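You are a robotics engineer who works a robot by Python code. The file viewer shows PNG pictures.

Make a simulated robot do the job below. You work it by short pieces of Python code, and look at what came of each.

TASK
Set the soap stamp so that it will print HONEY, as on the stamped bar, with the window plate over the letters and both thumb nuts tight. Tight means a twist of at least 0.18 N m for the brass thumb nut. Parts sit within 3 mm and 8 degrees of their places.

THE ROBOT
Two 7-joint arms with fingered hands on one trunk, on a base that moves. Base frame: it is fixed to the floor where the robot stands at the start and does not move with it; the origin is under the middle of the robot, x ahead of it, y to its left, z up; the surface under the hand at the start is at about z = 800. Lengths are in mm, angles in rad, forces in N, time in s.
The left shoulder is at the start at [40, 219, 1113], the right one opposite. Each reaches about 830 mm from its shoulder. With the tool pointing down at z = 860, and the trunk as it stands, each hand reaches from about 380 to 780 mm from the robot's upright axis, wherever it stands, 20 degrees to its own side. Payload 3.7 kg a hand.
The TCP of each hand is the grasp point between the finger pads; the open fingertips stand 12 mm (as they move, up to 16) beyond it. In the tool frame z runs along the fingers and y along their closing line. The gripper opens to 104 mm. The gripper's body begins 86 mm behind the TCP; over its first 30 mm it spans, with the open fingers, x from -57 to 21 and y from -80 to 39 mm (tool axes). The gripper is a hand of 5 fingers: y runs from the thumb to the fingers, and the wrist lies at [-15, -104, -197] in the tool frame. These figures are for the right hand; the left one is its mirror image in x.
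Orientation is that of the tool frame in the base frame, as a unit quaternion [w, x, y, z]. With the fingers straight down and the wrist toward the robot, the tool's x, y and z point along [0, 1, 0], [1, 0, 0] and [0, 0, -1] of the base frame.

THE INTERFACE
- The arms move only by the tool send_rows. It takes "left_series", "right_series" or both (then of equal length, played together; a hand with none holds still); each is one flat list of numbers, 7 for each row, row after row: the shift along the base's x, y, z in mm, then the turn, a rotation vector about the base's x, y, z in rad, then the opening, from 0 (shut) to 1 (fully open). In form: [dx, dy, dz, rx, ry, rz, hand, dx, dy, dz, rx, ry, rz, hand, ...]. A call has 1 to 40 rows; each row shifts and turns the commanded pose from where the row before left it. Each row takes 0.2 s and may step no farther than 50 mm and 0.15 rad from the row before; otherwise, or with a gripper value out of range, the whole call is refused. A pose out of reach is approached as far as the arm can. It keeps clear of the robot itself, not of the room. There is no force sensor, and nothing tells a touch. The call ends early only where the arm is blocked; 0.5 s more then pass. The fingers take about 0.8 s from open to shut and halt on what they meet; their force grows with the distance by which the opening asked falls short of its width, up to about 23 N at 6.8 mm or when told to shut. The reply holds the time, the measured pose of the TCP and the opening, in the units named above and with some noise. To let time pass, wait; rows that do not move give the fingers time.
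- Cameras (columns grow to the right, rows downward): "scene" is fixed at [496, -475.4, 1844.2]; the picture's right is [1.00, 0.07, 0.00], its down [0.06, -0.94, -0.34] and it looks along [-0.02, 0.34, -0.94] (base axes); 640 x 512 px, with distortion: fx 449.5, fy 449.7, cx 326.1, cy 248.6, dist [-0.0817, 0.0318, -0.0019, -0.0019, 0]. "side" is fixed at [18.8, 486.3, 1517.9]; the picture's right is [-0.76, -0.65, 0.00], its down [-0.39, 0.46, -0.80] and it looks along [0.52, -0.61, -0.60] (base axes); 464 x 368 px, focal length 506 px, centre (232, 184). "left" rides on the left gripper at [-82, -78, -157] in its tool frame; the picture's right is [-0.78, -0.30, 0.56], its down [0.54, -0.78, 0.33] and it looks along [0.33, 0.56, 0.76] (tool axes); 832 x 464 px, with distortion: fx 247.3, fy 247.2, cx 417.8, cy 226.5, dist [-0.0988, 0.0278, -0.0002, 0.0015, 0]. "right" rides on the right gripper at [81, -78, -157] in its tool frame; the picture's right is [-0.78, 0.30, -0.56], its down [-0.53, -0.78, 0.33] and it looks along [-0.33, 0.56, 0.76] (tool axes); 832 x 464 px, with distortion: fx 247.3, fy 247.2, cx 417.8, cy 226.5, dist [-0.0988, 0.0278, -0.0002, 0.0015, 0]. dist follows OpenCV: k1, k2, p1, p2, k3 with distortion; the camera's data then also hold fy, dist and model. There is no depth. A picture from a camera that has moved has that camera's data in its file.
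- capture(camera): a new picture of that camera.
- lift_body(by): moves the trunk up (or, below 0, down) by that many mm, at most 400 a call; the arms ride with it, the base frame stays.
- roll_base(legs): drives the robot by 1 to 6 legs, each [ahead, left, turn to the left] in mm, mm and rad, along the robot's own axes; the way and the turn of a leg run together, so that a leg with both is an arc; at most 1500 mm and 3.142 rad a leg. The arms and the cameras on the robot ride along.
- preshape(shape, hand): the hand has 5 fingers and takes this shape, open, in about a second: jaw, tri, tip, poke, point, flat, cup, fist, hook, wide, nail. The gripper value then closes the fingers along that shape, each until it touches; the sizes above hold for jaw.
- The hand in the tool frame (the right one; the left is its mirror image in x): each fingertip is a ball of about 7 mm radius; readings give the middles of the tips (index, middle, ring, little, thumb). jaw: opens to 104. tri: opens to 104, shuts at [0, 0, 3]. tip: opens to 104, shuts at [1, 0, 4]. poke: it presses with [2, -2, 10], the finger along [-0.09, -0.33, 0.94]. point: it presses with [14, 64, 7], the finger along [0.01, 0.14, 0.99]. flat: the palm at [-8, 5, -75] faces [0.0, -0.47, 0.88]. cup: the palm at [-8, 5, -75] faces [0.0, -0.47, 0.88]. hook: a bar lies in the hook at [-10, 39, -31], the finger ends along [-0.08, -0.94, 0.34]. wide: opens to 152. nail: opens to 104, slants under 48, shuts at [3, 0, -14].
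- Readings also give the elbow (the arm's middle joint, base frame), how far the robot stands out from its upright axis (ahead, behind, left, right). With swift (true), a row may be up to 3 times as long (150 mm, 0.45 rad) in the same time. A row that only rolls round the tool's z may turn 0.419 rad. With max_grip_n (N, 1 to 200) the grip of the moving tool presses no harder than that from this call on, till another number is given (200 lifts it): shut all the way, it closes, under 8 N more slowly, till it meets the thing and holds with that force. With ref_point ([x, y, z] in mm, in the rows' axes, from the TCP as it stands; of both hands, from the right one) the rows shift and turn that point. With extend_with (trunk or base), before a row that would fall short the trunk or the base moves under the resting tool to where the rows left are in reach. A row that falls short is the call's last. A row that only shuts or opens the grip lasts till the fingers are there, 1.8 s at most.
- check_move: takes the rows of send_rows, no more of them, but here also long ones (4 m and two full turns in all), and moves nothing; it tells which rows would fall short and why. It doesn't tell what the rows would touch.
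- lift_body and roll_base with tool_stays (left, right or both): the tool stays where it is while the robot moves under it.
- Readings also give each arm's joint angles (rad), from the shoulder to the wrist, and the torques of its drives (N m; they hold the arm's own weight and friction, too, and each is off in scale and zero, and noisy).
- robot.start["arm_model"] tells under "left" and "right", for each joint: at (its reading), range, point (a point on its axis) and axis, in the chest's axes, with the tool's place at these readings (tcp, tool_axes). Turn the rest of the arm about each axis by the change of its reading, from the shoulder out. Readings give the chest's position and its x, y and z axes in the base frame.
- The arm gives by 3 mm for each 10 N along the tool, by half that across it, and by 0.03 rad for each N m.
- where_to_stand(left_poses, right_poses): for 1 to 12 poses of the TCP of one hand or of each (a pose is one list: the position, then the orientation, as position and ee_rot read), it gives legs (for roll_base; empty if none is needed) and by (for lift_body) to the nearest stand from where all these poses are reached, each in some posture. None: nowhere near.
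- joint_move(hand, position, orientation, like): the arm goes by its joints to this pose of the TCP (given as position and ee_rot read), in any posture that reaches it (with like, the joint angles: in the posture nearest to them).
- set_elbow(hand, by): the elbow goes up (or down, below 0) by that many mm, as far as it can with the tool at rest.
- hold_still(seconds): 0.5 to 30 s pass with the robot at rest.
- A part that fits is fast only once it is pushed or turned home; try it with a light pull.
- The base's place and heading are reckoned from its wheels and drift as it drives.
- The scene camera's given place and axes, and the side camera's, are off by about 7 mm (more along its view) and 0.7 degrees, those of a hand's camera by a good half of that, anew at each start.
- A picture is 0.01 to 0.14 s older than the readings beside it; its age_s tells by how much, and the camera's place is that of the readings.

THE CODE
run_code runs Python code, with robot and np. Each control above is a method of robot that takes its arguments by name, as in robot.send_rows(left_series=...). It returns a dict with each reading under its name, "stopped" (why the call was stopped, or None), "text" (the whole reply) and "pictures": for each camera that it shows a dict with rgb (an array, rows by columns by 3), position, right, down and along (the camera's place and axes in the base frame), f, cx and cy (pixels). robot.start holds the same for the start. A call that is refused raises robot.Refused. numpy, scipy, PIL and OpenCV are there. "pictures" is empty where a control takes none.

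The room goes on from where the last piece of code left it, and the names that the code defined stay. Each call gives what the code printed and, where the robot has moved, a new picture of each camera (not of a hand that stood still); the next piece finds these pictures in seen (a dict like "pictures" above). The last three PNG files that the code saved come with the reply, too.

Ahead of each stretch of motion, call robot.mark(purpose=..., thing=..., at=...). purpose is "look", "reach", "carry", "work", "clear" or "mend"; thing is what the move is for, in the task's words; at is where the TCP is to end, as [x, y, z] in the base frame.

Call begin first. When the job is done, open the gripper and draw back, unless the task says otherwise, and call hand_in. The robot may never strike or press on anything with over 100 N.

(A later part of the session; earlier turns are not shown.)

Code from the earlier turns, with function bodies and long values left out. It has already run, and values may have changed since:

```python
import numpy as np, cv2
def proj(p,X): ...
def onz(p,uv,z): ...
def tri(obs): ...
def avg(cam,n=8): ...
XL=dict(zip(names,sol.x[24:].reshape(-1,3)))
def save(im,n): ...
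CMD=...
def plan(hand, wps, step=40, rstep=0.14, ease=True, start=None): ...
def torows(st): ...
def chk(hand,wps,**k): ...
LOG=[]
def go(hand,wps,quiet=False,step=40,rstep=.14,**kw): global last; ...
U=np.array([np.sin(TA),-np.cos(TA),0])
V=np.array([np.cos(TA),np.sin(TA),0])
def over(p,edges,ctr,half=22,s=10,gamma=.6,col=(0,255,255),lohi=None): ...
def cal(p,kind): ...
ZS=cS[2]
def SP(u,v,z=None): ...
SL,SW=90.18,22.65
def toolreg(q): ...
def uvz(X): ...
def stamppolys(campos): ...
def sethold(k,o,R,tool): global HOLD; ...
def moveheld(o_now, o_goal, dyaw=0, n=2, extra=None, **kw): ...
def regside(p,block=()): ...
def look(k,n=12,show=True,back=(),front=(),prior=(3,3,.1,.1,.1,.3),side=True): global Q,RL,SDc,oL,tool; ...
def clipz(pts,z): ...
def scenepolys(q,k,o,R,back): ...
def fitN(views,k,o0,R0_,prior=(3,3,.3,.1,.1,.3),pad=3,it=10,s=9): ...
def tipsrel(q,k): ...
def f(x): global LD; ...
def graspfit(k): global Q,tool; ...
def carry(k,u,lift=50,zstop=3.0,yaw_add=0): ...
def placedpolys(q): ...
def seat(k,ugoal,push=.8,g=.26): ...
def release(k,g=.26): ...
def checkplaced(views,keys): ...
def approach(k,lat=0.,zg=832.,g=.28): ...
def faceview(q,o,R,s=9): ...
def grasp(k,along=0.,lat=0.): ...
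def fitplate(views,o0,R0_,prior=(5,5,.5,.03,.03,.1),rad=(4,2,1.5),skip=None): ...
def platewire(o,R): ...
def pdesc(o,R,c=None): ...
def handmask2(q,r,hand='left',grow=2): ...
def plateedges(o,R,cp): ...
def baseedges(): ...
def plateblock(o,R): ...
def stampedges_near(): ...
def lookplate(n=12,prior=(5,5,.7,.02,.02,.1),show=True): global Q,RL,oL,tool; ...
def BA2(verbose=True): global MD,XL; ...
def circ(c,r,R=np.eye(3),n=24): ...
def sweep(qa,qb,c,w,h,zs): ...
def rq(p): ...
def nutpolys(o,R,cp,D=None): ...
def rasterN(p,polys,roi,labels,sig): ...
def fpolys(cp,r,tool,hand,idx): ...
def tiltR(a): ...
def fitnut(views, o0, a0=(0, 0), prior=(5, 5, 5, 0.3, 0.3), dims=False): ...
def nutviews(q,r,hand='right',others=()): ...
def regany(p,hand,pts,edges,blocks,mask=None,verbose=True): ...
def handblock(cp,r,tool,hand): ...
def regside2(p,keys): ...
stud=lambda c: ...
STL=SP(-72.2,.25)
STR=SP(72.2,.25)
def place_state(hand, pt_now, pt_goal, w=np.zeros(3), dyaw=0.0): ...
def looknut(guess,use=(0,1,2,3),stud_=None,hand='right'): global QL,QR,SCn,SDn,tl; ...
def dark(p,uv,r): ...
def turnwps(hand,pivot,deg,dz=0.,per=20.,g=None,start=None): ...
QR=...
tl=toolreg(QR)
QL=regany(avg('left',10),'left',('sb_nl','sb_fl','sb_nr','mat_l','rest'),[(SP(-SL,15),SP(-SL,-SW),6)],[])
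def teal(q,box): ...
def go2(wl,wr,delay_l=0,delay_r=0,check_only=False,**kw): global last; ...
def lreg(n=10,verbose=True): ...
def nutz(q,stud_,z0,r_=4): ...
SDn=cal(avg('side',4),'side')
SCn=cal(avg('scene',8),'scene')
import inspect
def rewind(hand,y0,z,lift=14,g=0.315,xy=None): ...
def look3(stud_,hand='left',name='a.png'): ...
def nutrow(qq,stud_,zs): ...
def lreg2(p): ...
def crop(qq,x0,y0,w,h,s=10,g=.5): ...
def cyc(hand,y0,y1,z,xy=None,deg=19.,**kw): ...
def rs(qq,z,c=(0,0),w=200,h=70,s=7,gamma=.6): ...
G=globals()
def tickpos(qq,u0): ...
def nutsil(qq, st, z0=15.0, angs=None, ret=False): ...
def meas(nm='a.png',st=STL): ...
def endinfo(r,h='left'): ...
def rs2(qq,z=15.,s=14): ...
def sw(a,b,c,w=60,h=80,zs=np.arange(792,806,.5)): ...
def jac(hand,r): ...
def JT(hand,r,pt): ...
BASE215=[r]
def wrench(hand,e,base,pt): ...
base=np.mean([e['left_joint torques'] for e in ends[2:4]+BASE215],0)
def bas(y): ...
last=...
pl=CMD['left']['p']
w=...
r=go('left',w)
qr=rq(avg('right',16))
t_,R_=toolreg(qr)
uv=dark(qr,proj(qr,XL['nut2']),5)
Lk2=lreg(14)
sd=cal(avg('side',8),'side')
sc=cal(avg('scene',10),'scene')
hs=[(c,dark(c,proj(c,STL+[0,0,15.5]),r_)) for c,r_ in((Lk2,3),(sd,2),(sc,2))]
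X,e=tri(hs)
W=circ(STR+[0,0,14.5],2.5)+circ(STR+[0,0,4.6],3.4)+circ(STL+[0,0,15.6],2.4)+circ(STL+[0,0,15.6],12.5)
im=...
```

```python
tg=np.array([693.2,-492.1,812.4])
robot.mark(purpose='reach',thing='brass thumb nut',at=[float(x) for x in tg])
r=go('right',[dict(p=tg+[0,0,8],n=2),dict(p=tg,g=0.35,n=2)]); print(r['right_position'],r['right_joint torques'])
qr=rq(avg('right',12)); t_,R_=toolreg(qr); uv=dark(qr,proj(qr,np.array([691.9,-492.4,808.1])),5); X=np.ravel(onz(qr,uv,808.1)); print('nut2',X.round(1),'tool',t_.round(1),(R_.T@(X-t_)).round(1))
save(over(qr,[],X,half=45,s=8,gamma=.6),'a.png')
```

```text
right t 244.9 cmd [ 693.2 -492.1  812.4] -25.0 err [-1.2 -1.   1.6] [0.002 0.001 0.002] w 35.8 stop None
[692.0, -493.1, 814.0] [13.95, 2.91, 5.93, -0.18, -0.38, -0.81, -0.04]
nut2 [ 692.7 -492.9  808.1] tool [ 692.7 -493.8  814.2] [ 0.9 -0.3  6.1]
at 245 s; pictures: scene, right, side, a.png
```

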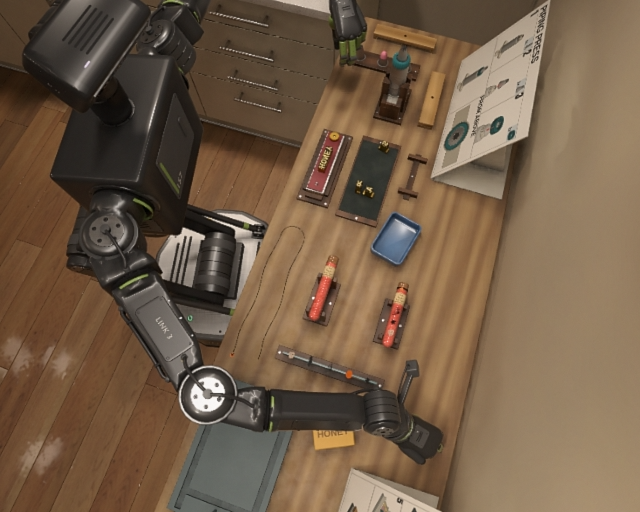

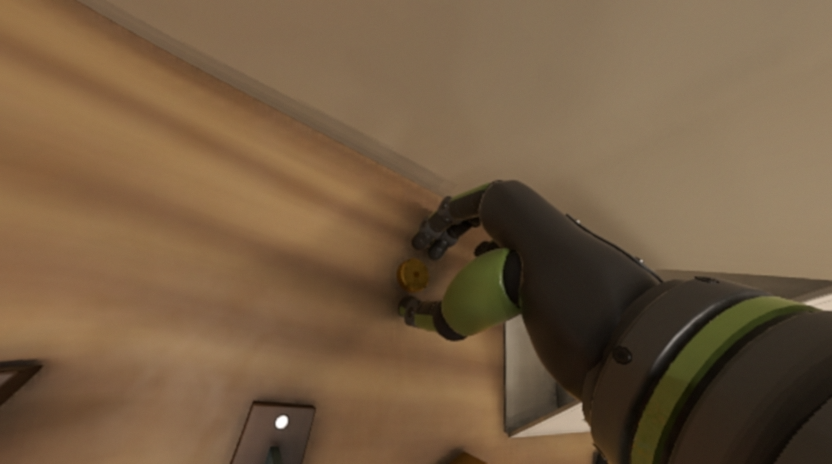

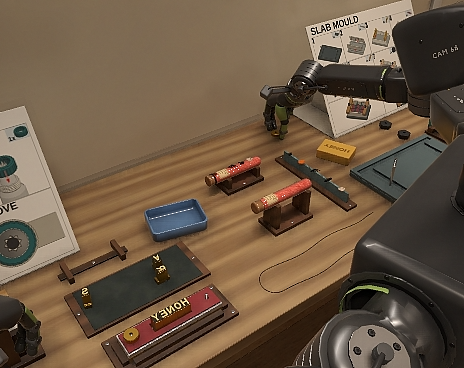

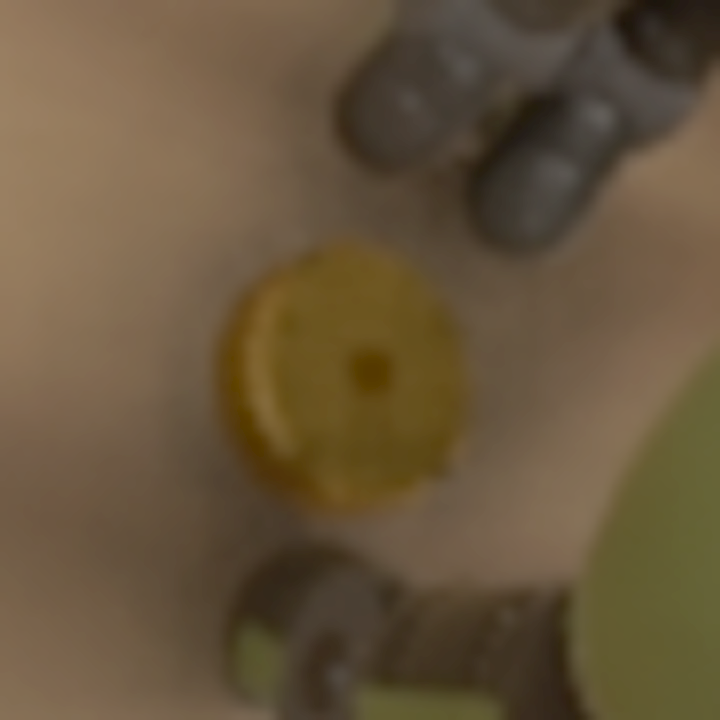

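```python
r=go('right',[dict(d=[0.3,0.6,-1.7],n=1),dict(n=1),dict(g=0,n=1),dict(n=1)],max_grip_n=8); print(r['right_position'],r['right_joint torques'],r['right_fingertips'])
qr2=rq(avg('right',12)); t_,R_=toolreg(qr2); uv=dark(qr2,proj(qr2,X),5); X2_=np.ravel(onz(qr2,uv,808.1)); print('nut2',X2_.round(1),'tool',t_.round(1),(R_.T@(X2_-t_)).round(1),uv)
save(over(qr2,[],X,half=45,s=8,gamma=.6),'a.png')
```

```text
right t 246.7 cmd [ 693.5 -491.5  810.7] -25.0 err [-1.1 -2.4  2. ] [0.002 0.001 0.002] w 16.8 stop None
[692.4, -493.9, 812.7] [14.24, 2.67, 5.71, -0.05, -0.4, -0.68, 0.0] [[9.7, 16.1, 4.0], [-8.9, 13.6, 3.8], [-25.2, -6.5, -57.8], [-36.2, -8.0, -63.6], [-1.4, -18.1, 3.1]]
nut2 [ 693.4 -491.9  808.1] tool [ 692.3 -492.1  812.2] [0.6 1.  4.1] [417.9375 272.1875]
at 247 s; pictures: scene, right, side, a.png
```

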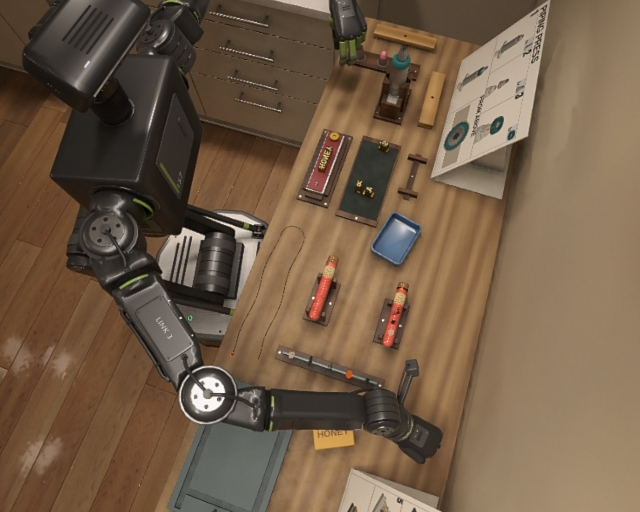

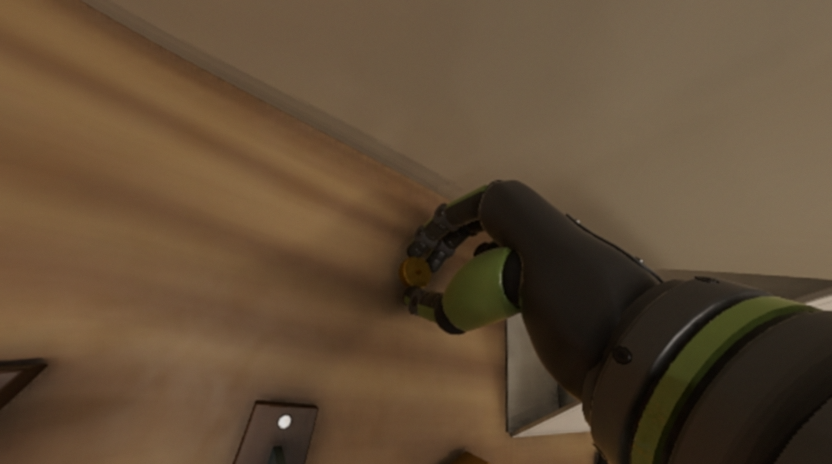

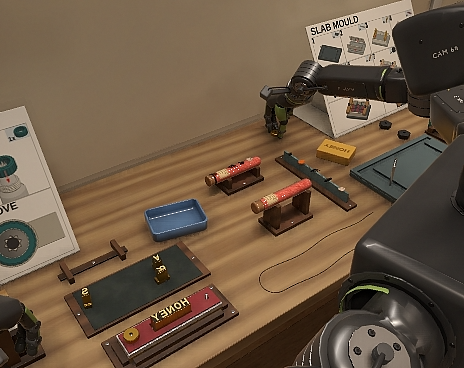

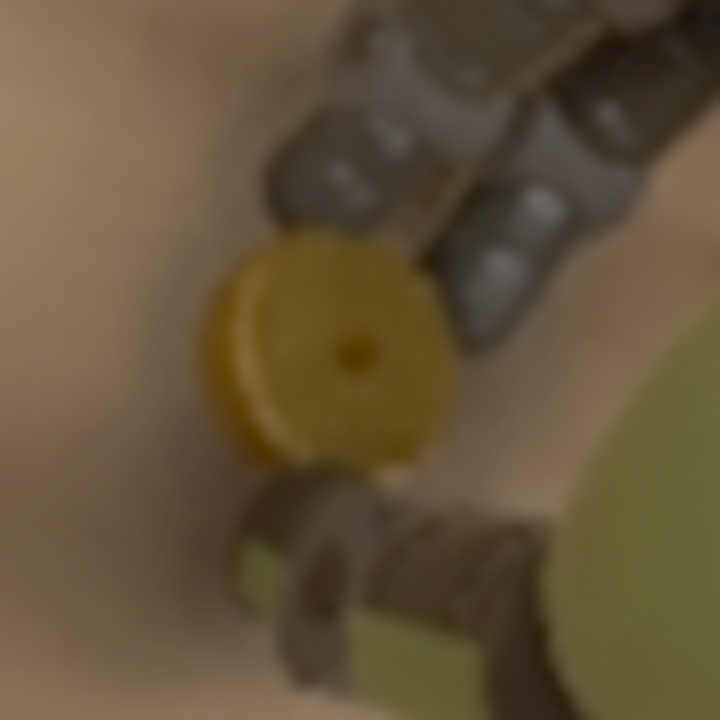

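```python
p0=CMD['right']['p']; hov=STR+[0.3,-0.6,34]
w=[dict(p=p0+[0,0,10],n=1),dict(p=p0+[-3,5,40],n=1),dict(p=[668,-450,895],yaw=-18),dict(p=[620,-350,912],yaw=-5),dict(p=[470,-25,905],yaw=36),dict(p=hov+[4,-12,18],yaw=44),dict(p=hov,yaw=45,n=2)]
chk('right',w+[dict(d=[0,0,-14]),dict(yaw=-195,n=14)]); chk('right',w+[dict(d=[0,0,-14]),dict(yaw=-215,n=14)]); chk('right',w+[dict(d=[0,0,-14]),dict(yaw=125,n=6)])
robot.mark(purpose='carry',thing='brass thumb nut',at=[float(x) for x in STR+[0,0,21]])
r=go('right',w); print(uvz(np.array(r['right_position'])),r['right_fingertips'],r['right_joint angles'])
qr3=rq(avg('right',12)); print(dark(qr3,np.array([417.9,272.2]),5))
sd=cal(avg('side',6),'side'); sc=cal(avg('scene',10),'scene'); ql=cal(avg('left',8),'left')
save(np.hstack([over(c,[],STR+[0,0,22],half=h_,s=s_,gamma=.65) for c,h_,s_ in((qr3,44,5),(ql,22,10),(sd,22,10),(sc,22,10))]),'a.png')
```

```text
36 every row is in reach
36 every row is in reach
28 every row is in reach
right t 251.7 cmd [430.3  68.8 861.1] 45.0 err [-1.2 -0.9  0.7] [-0.     0.004 -0.   ] w 13.0 stop None
[73.9  -0.29 34.68] [[8.5, 14.7, 4.6], [-9.4, 13.1, 3.9], [-25.3, -4.8, -64.8], [-36.8, -6.0, -70.9], [0.2, -17.4, 3.3]] [1.477, 0.347, -1.655, 2.108, -2.276, 1.183, -2.028]
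[416.6875 270.5625]
at 252 s; pictures: scene, right, side, a.png
```

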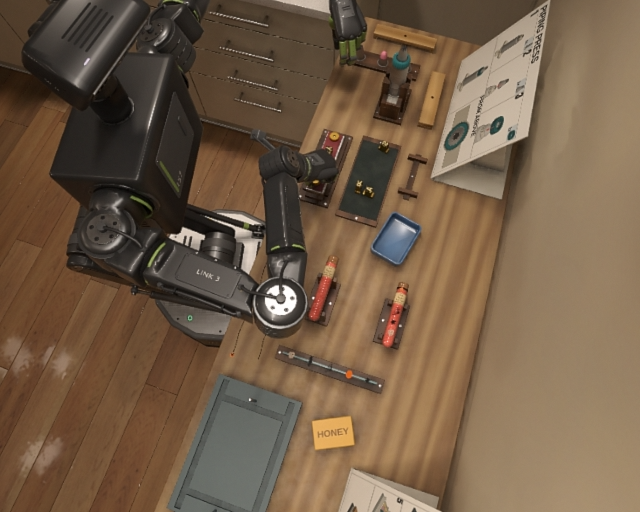

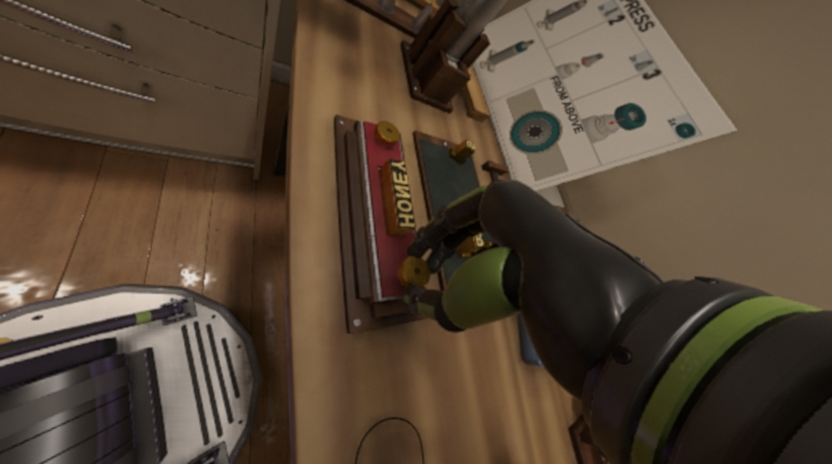

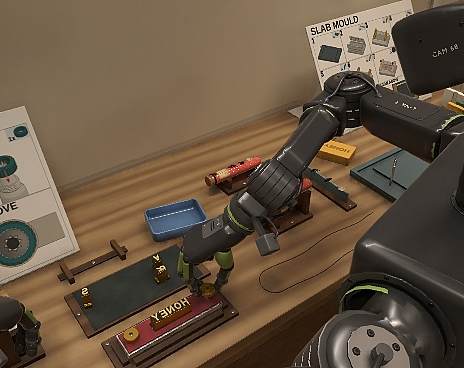

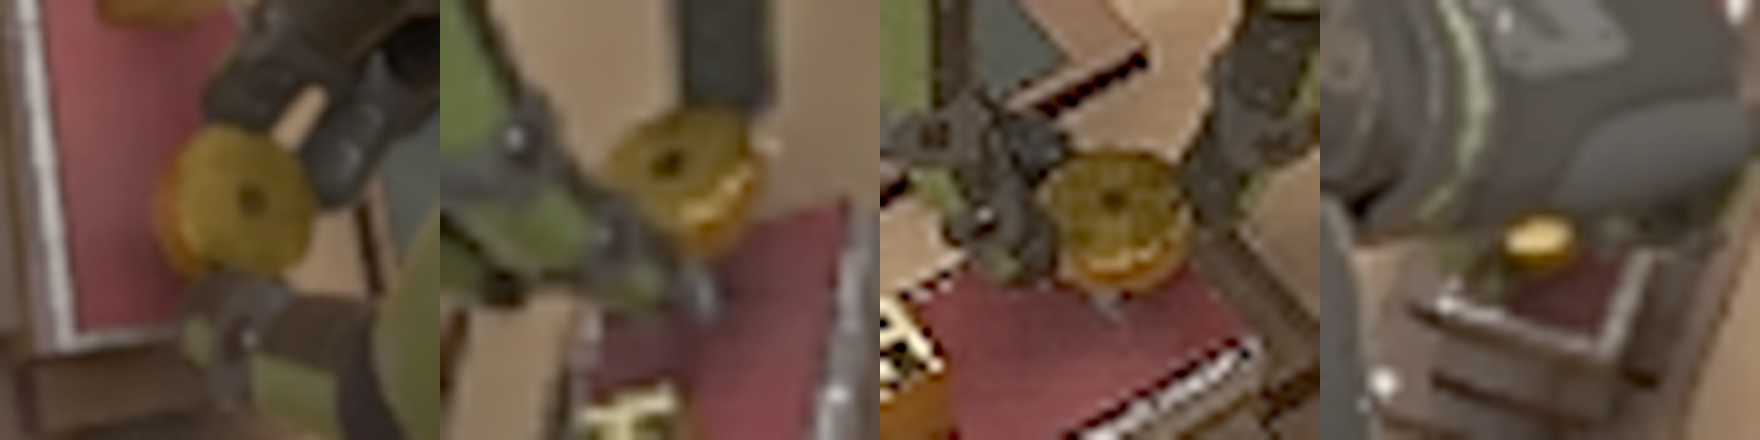

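```python
def looknut2(guess,name='a.png'):
    global QR,QL,SDn,SCn,tl
    p=avg('right',20); q=rq(p)
    QR=regany(p,'right',('sb_nl','sb_nr','sb_fr','mat_l'),[(SP(-SL,-SW),SP(SL,-SW),24),(SP(-SL,SW),SP(-SL,-SW),5),(SP(SL,-SW),SP(SL,-5),4)],[],handmask2(q,last,'right')); tl=toolreg(QR)
    QL=regany(avg('left',14),'left',('sb_nl','sb_fl','sb_nr','mat_l','rest'),[(SP(-SL,SW),SP(-SL,-SW),6),(SP(-SL,-SW),SP(SL,-SW),20)],[])
    SDn=cal(avg('side',8),'side'); SCn=cal(avg('scene',12),'scene')
    return guess
looknut2(None)
uvs=[(QR,dark(QR,np.array([416.7,270.6]),5))]
for c,h_,s_,xy in((ql,22,10,(668-440,162)),(sd,22,10,(1112-880,199))):
    uv=proj(c,STR+[0,0,22]); uvs.append((QL if c is ql else SDn,dark(QL if c is ql else SDn,np.array([int(uv[0])-h_+xy[0]/s_-.5,int(uv[1])-h_+xy[1]/s_-.5]),3 if c is ql else 2.4)))
XH,e=tri(uvs); print('hole',uvz(XH),e,'in tool',(tl[1].T@(XH-tl[0])).round(1),'tool',uvz(tl[0]))
for i,j in((0,1),(0,2),(1,2)): print(uvz(tri([uvs[i],uvs[j]])[0]))
W=circ(XH,12.5)+circ(XH,2.4)+circ(XH-[0,0,7],13)+circ(STR+[0,0,14.4],2.5)+[np.array([SP(-SL,-SW),SP(SL,-SW)]),np.array([SP(SL,SW),SP(SL,-SW)])]
cs=[(QR,36,6),(QL,18,12),(SDn,18,12),(SCn,18,12)]
save(np.vstack([np.hstack([over(c,E,STR+[0,0,22],half=h_,s=s_,gamma=.65) for c,h_,s_ in cs]) for E in([],W)]),'a.png')
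o,a,err,im,_=fitnut(nutviews(QR,last,'right',[(SDn,.5),(QL,.7)]),XH); print(uvz(o),np.degrees(a),err); save(im,'b.png')
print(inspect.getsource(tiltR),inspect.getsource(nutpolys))
```

```text
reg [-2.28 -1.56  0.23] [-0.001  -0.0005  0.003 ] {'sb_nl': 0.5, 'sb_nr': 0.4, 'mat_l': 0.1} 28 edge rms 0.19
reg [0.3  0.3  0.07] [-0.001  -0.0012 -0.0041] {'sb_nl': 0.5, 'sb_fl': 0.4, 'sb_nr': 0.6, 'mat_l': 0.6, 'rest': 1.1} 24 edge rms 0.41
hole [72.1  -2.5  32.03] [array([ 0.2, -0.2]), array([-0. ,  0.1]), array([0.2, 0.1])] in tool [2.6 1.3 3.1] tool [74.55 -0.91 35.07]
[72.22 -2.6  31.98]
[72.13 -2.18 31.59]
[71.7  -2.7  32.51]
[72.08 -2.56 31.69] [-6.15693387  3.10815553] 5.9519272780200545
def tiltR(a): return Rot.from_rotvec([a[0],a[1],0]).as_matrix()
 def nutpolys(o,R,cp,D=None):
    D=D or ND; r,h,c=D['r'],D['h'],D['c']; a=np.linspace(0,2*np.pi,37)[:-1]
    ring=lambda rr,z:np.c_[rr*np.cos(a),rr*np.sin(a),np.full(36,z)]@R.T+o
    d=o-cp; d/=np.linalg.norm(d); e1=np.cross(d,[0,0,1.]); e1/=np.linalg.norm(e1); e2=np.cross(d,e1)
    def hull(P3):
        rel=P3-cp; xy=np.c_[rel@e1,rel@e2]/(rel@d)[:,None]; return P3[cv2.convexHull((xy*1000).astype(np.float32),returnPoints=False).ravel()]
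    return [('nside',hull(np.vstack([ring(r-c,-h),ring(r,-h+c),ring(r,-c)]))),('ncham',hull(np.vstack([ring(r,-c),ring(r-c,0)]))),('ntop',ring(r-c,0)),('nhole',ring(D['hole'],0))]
at 252 s; pictures: a.png, b.png
```

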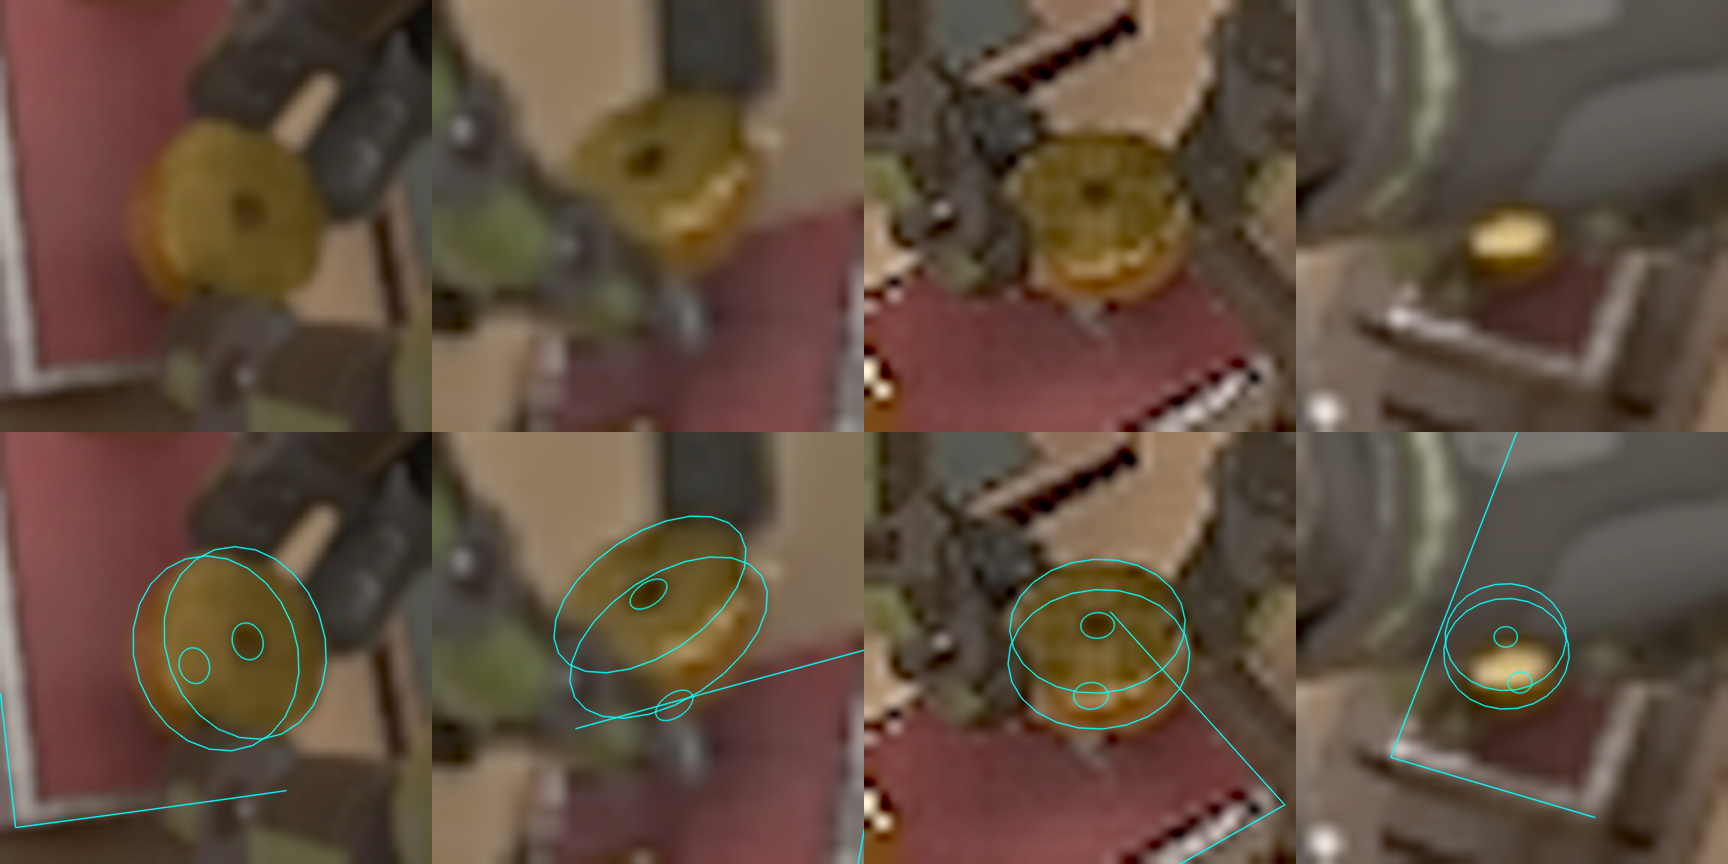

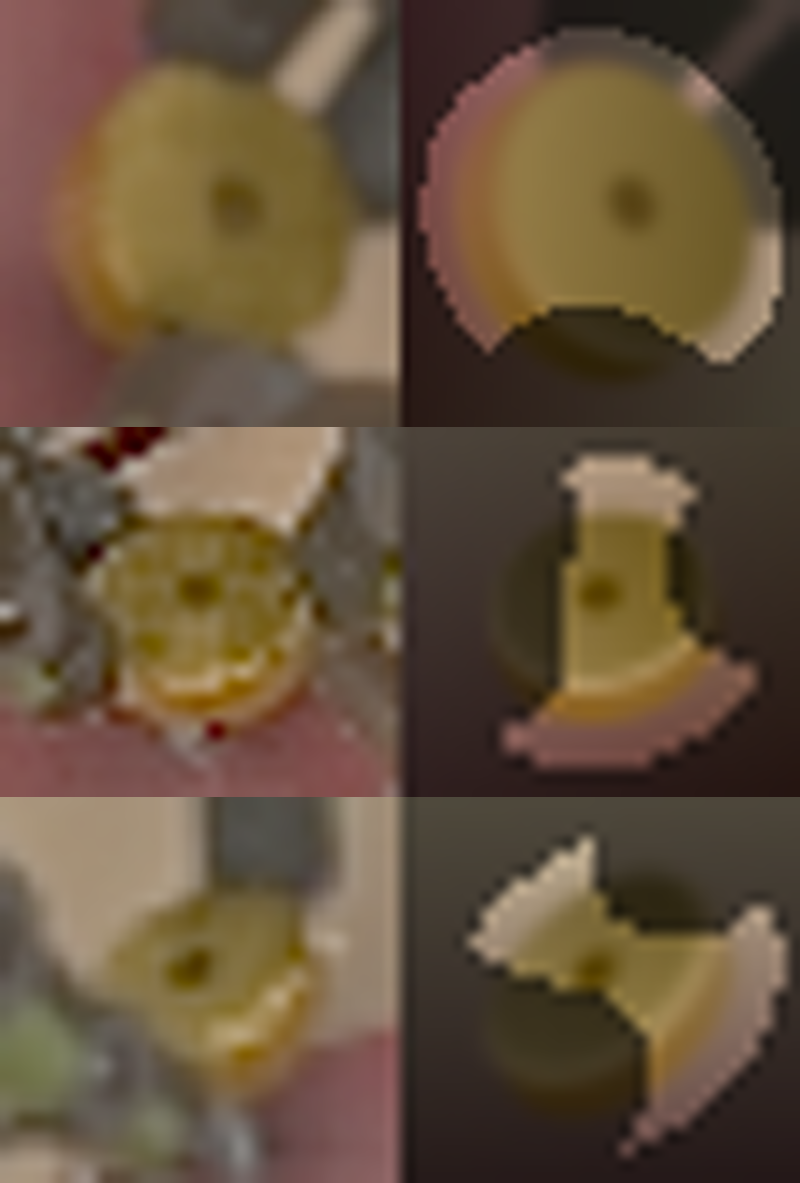

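```python
o1,a1,e1,im1,_=fitnut([(QR,1.,[],[]),(SDn,.5,[],[]),(QL,.7,[],[])],STL+[0,0,15.8]); print('nut1',uvz(o1),np.degrees(a1).round(1),e1)
rpre=[e for h,c,e in LOG if h=='right' and e['t']==246.7][0]
o2,a2_,e2,im2,_=fitnut(nutviews(qr2,rpre,'right'),X2_,prior=(5,5,.5,.3,.3)); t_,R_=toolreg(qr2); print('pre-lift',(R_.T@(o2-t_)).round(1),np.degrees(R_.T@np.r_[a2_,0]).round(1),e2)
o3,a3,e3,im3,_=fitnut(nutviews(QR,last,'right'),XH,prior=(5,5,.5,.3,.3)); print('now, right cam only',(tl[1].T@(o3-tl[0])).round(1),np.degrees(tl[1].T@np.r_[a3,0]).round(1),np.degrees(a3).round(1),e3)
for vs in([(SDn,.5)],[(QL,.7)]):
    o4,a4,e4,_,_=fitnut(nutviews(QR,last,'right',vs),XH,prior=(1,1,1,.3,.3)); print(uvz(o4),np.degrees(a4).round(1),np.degrees(tl[1].T@np.r_[a4,0]).round(1))
print('all, tool',np.degrees(tl[1].T@np.r_[a,0]).round(1))
save(np.vstack([im2,im3]),'b.png')
```

```text
nut1 [-72.86   0.43  16.86] [-1.6 -2.4] 10.55106720354718
pre-lift [0.7 1.5 4.2] [ 3.1 -1.3  0. ] 3.5184741032711293
now, right cam only [4.  0.7 2.3] [ 9.2 -7.6  0.1] [-11.9   1.2] 5.089426144025067
[72.02 -3.16 32.37] [-7.3  3.4] [ 7.6 -2.8  0. ]
[72.   -2.71 31.7 ] [-6.8  2.7] [ 6.7 -3.   0. ]
all, tool [ 6.5 -2.2  0. ]
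at 252 s; pictures: b.png
```

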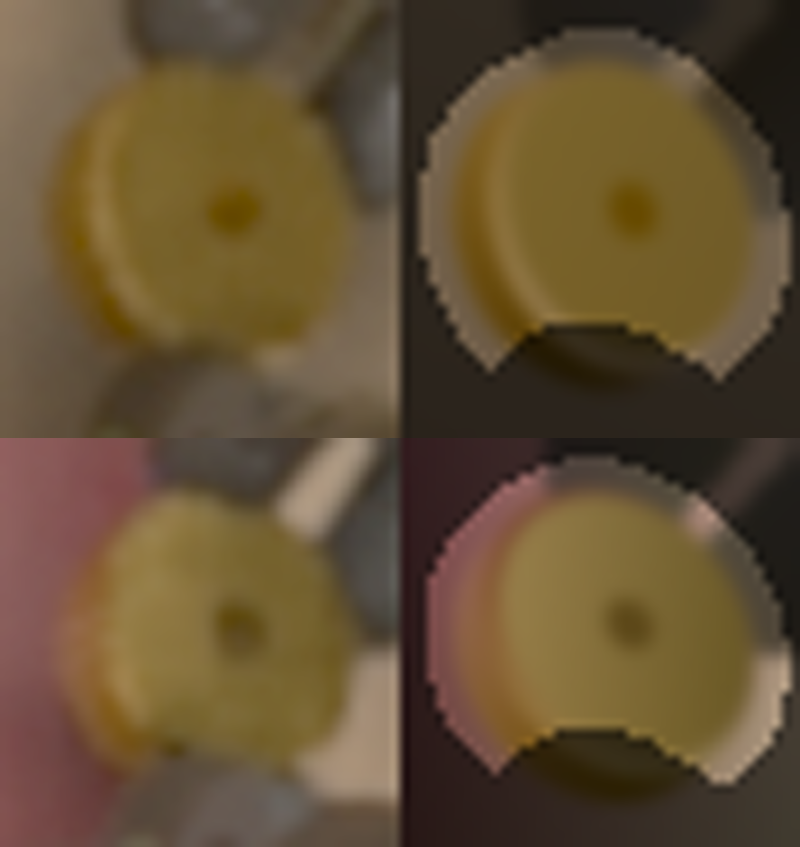

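```python
st_=place_state('right',XH,STR+[0,0,28.],np.radians([4.,-1.8,0])); print(st_)
r=go('right',[dict(st_,n=2),dict(n=1)]); print(uvz(np.array(r['right_position'])),r['right_fingertips'])
looknut2(None)
def hole3(guess):
    uvs=[(c,dark(c,proj(c,guess),r_)) for c,r_ in((QR,6),(QL,3),(SDn,2.4))]
    X,e=tri(uvs); print('hole',uvz(X),e,'in tool',(tl[1].T@(X-tl[0])).round(1),'tool',uvz(tl[0]),[uvz(tri([uvs[i],uvs[j]])[0]) for i,j in((0,1),(0,2),(1,2))])
    W=circ(X,12.5)+circ(X,2.4)+circ(X-[0,0,7],13)+circ(STR+[0,0,14.4],2.5)
    cs=[(QR,36,6),(QL,18,12),(SDn,18,12),(SCn,18,12)]
    save(np.vstack([np.hstack([over(c,E,STR+[0,0,22],half=h_,s=s_,gamma=.65) for c,h_,s_ in cs]) for E in([],W)]),'a.png'); return X
XH2=hole3(tl[0]+tl[1]@np.array([2.6,1.3,3.1]))
o,a,err,im,_=fitnut(nutviews(QR,last,'right',[(SDn,.5),(QL,.7)]),XH2); print(uvz(o),np.degrees(a),err)
```

```text
{'p': array([432.91717185,  67.94806591, 857.08267229]), 'yaw': 45.0, 'tilt': array([ 0.06981317, -0.03141593, -0.        ])}
right t 252.4 cmd [432.9  67.9 857.1] 45.0 err [-1.1 -1.3  0.4] [-0.006  0.003 -0.001] w 12.5 stop None
[74.53  2.64 30.38] [[8.5, 14.7, 4.6], [-9.4, 13.1, 3.9], [-25.3, -4.8, -64.8], [-36.8, -6.0, -70.9], [0.6, -18.5, 4.5]]
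reg [-1.95 -0.74 -0.24] [-0.0006 -0.002   0.0034] {'sb_nl': 0.4, 'sb_nr': 0.2, 'mat_l': 0.2} 27 edge rms 0.22
reg [0.27 0.34 0.22] [-0.001  -0.0006 -0.0034] {'sb_nl': 0.3, 'sb_fl': 0.2, 'sb_nr': 0.4, 'mat_l': 0.7, 'rest': 0.8} 26 edge rms 0.28
hole [73.02  0.08 27.85] [array([-0.1, -0.3]), array([-0.1,  0.2]), array([ 0.2, -0.1])] in tool [2.9 1.  2.6] tool [75.53  2.02 30.26] [array([73.25,  0.01, 27.92]), array([73.03,  0.74, 26.98]), array([72.25, -0.47, 28.68])]
[73.    0.19 27.55] [-0.87789651  4.93945593] 6.300656932933324
at 252 s; pictures: scene, right, side, a.png
```

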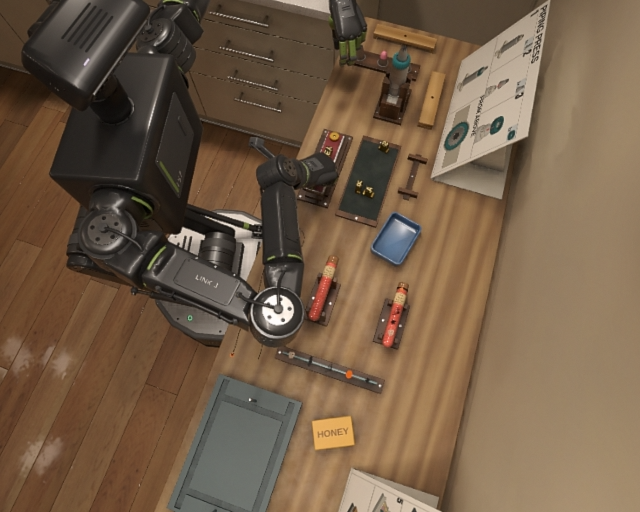

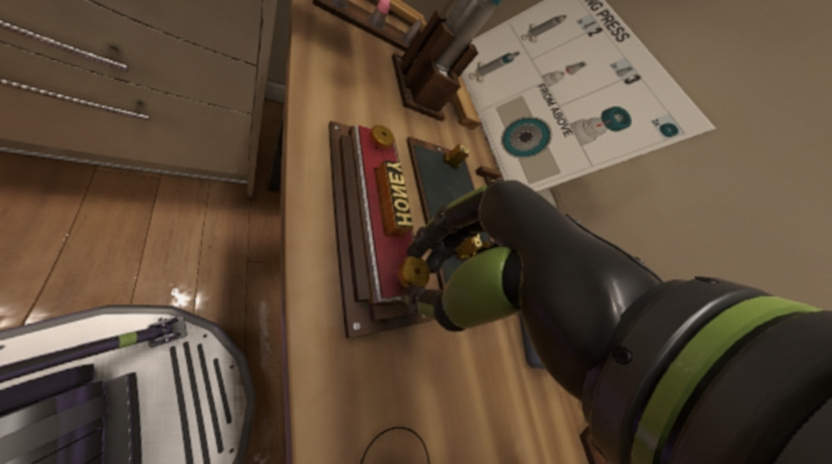

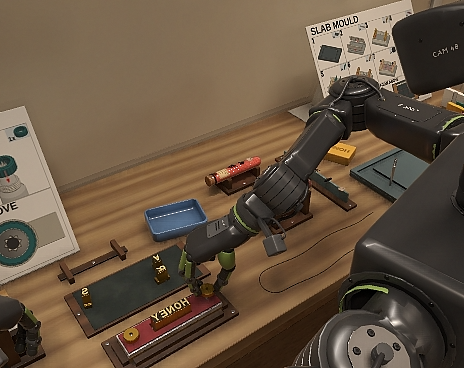

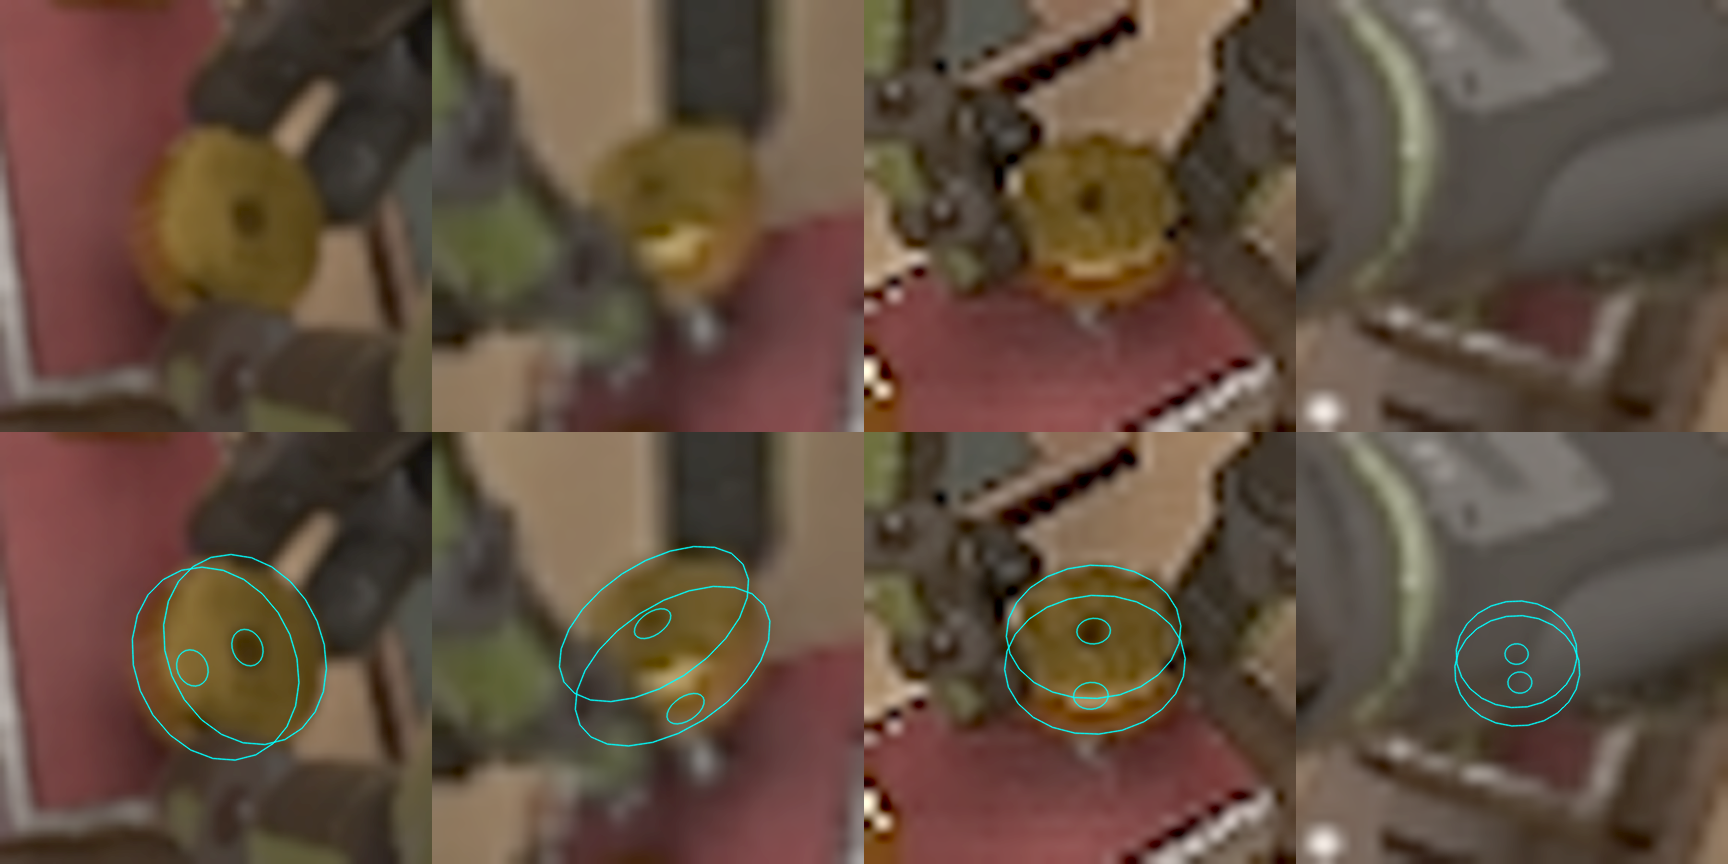

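```python
r=go('right',[dict(d=-0.8*U+0.1*V+[0,0,-1.5],n=1),dict(d=[0,0,-7.2],n=3),dict(n=1)]); print(uvz(np.array(r['right_position'])),r['right_fingertips'],r['right_joint torques'])
looknut2(None); XH3=hole3(tl[0]+tl[1]@np.array([2.9,1.,2.4]))
```

```text
right t 253.7 cmd [433.2  68.7 848.4] 45.0 err [-0.9 -0.2  2.4] [0.001 0.004 0.001] w 12.0 stop None
[72.57  2.68 23.68] [[8.9, 16.0, 4.6], [-9.4, 13.1, 3.9], [-25.3, -4.8, -64.8], [-36.8, -6.0, -70.9], [-0.7, -17.1, 3.4]] [11.89, 0.33, 6.02, 1.52, -0.5, -0.31, -0.1]
reg [-2.52 -0.57 -0.14] [-0.0011 -0.0014  0.004 ] {'sb_nl': 0.5, 'sb_nr': 0.3, 'mat_l': 0.1} 27 edge rms 0.16
reg [0.29 0.54 0.13] [-0.0007 -0.0013 -0.0039] {'sb_nl': 0.5, 'sb_fl': 0.2, 'sb_nr': 0.4, 'mat_l': 0.5, 'rest': 1.3} 23 edge rms 0.39
hole [71.51  0.79 20.05] [array([ 0.3, -0.4]), array([0.1, 0.3]), array([ 0.2, -0.2])] in tool [2.2 1.6 3.1] tool [74.3   1.81 22.94] [array([71.8 ,  0.71, 20.17]), array([71.48,  1.48, 18.87]), array([70.56,  0.19, 21.17])]
at 254 s; pictures: scene, right, side, a.png
```

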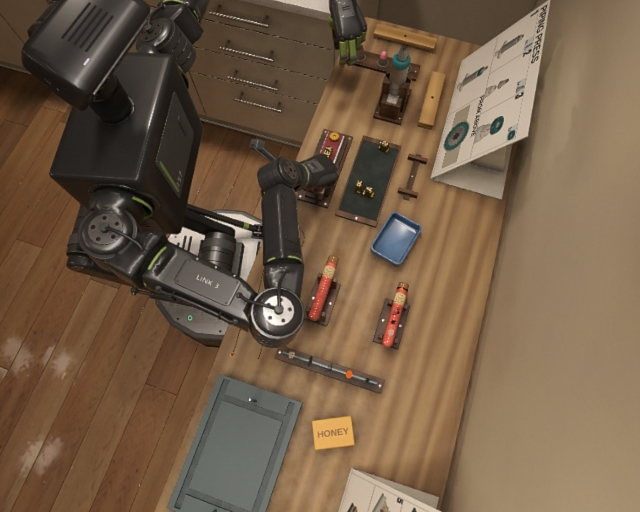

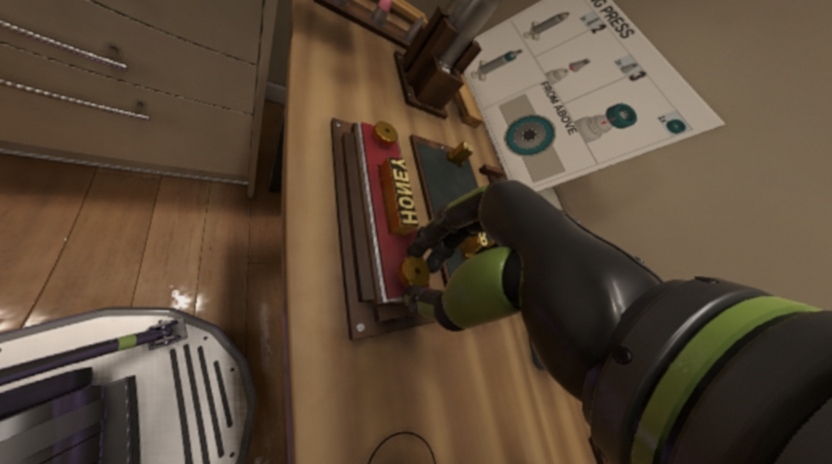

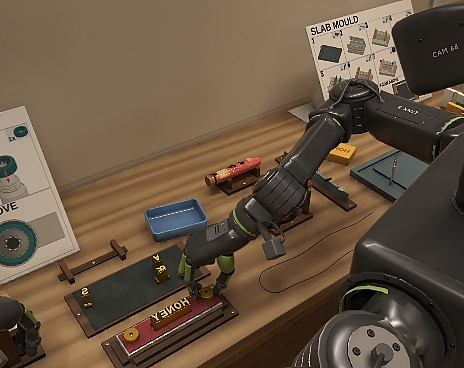

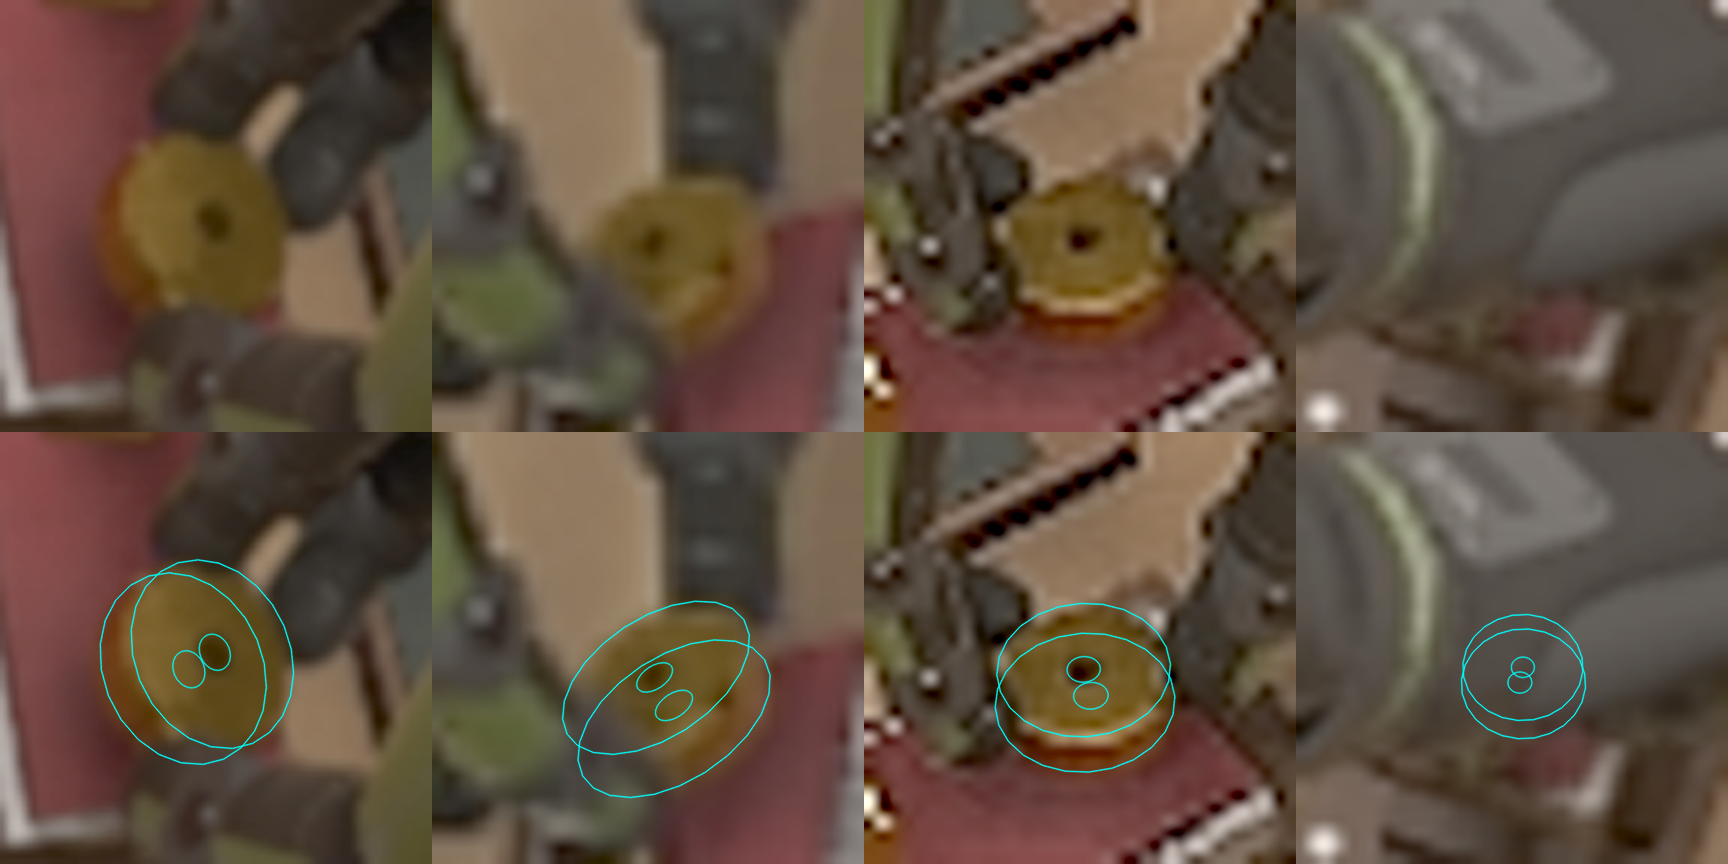

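```python
w=turnwps('right',np.array([432.7,68.6,845.]),-49,dz=-0.6,per=8.2); print(w[-1])
w+=[dict(p=[432.3,68.6,847.8],tilt=[0,0,0],yaw=-36,n=5),dict(yaw=-200,n=9)]
rows=torows(plan('right',w)); print(np.round([np.linalg.norm(x[3:6]) for x in rows],2)); chk('right',w)
```

```text
{'p': array([433.10674492,  68.28772608, 847.78267229]), 'yaw': -4.0, 'tilt': array([ 0.02209166, -0.07329937, -0.        ]), 'n': 1}
[0.14 0.14 0.14 0.14 0.14 0.14 0.11 0.11 0.11 0.11 0.11 0.32 0.32 0.32 0.32 0.32 0.32 0.32 0.32 0.32]
20 every row is in reach
at 254 s; pictures: scene, side
```

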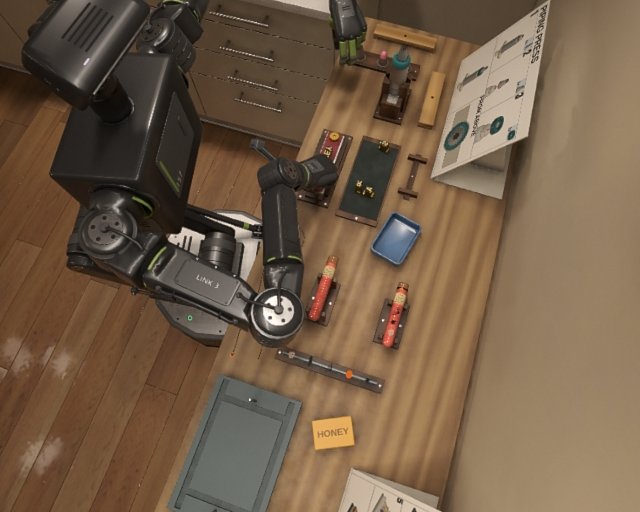

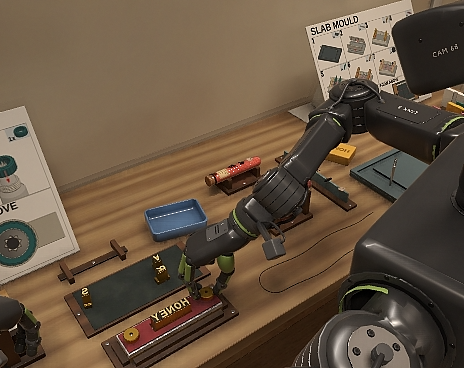

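```python
robot.mark(purpose='work',thing='brass thumb nut',at=[432.3,68.6,847.8])
r=go('right',w); endinfo(r,'right'); print(r['right_joint angles'],r['chest position'])
qr=rq(avg('right',12)); ql=cal(avg('left',8),'left'); sd=cal(avg('side',6),'side'); sc=cal(avg('scene',10),'scene')
save(np.hstack([over(c,[],STR+[0,0,18],half=h_,s=s_,gamma=.65) for c,h_,s_ in((qr,44,5),(ql,22,10),(sd,22,10),(sc,22,10))]),'a.png')
```

```text
right t 258.1 cmd [432.3  68.6 847.8] -200.0 err [-2.1  1.2  0.8] [-0.007  0.003  0.001] w 15.2 stop None
  end [71.8   0.33 21.48] [14.76, 3.4, 4.94, 0.38, -0.08, 1.62, 0.24] [[7.5, 14.6, 4.5], [-9.2, 15.4, 4.0], [-1.9, -18.0, 3.1]]
[1.443, 0.07, -1.6, 1.29, -1.033, 1.515, 1.531] [61.4, 3.8, 1111.5]
at 258 s; pictures: scene, right, side, a.png
```

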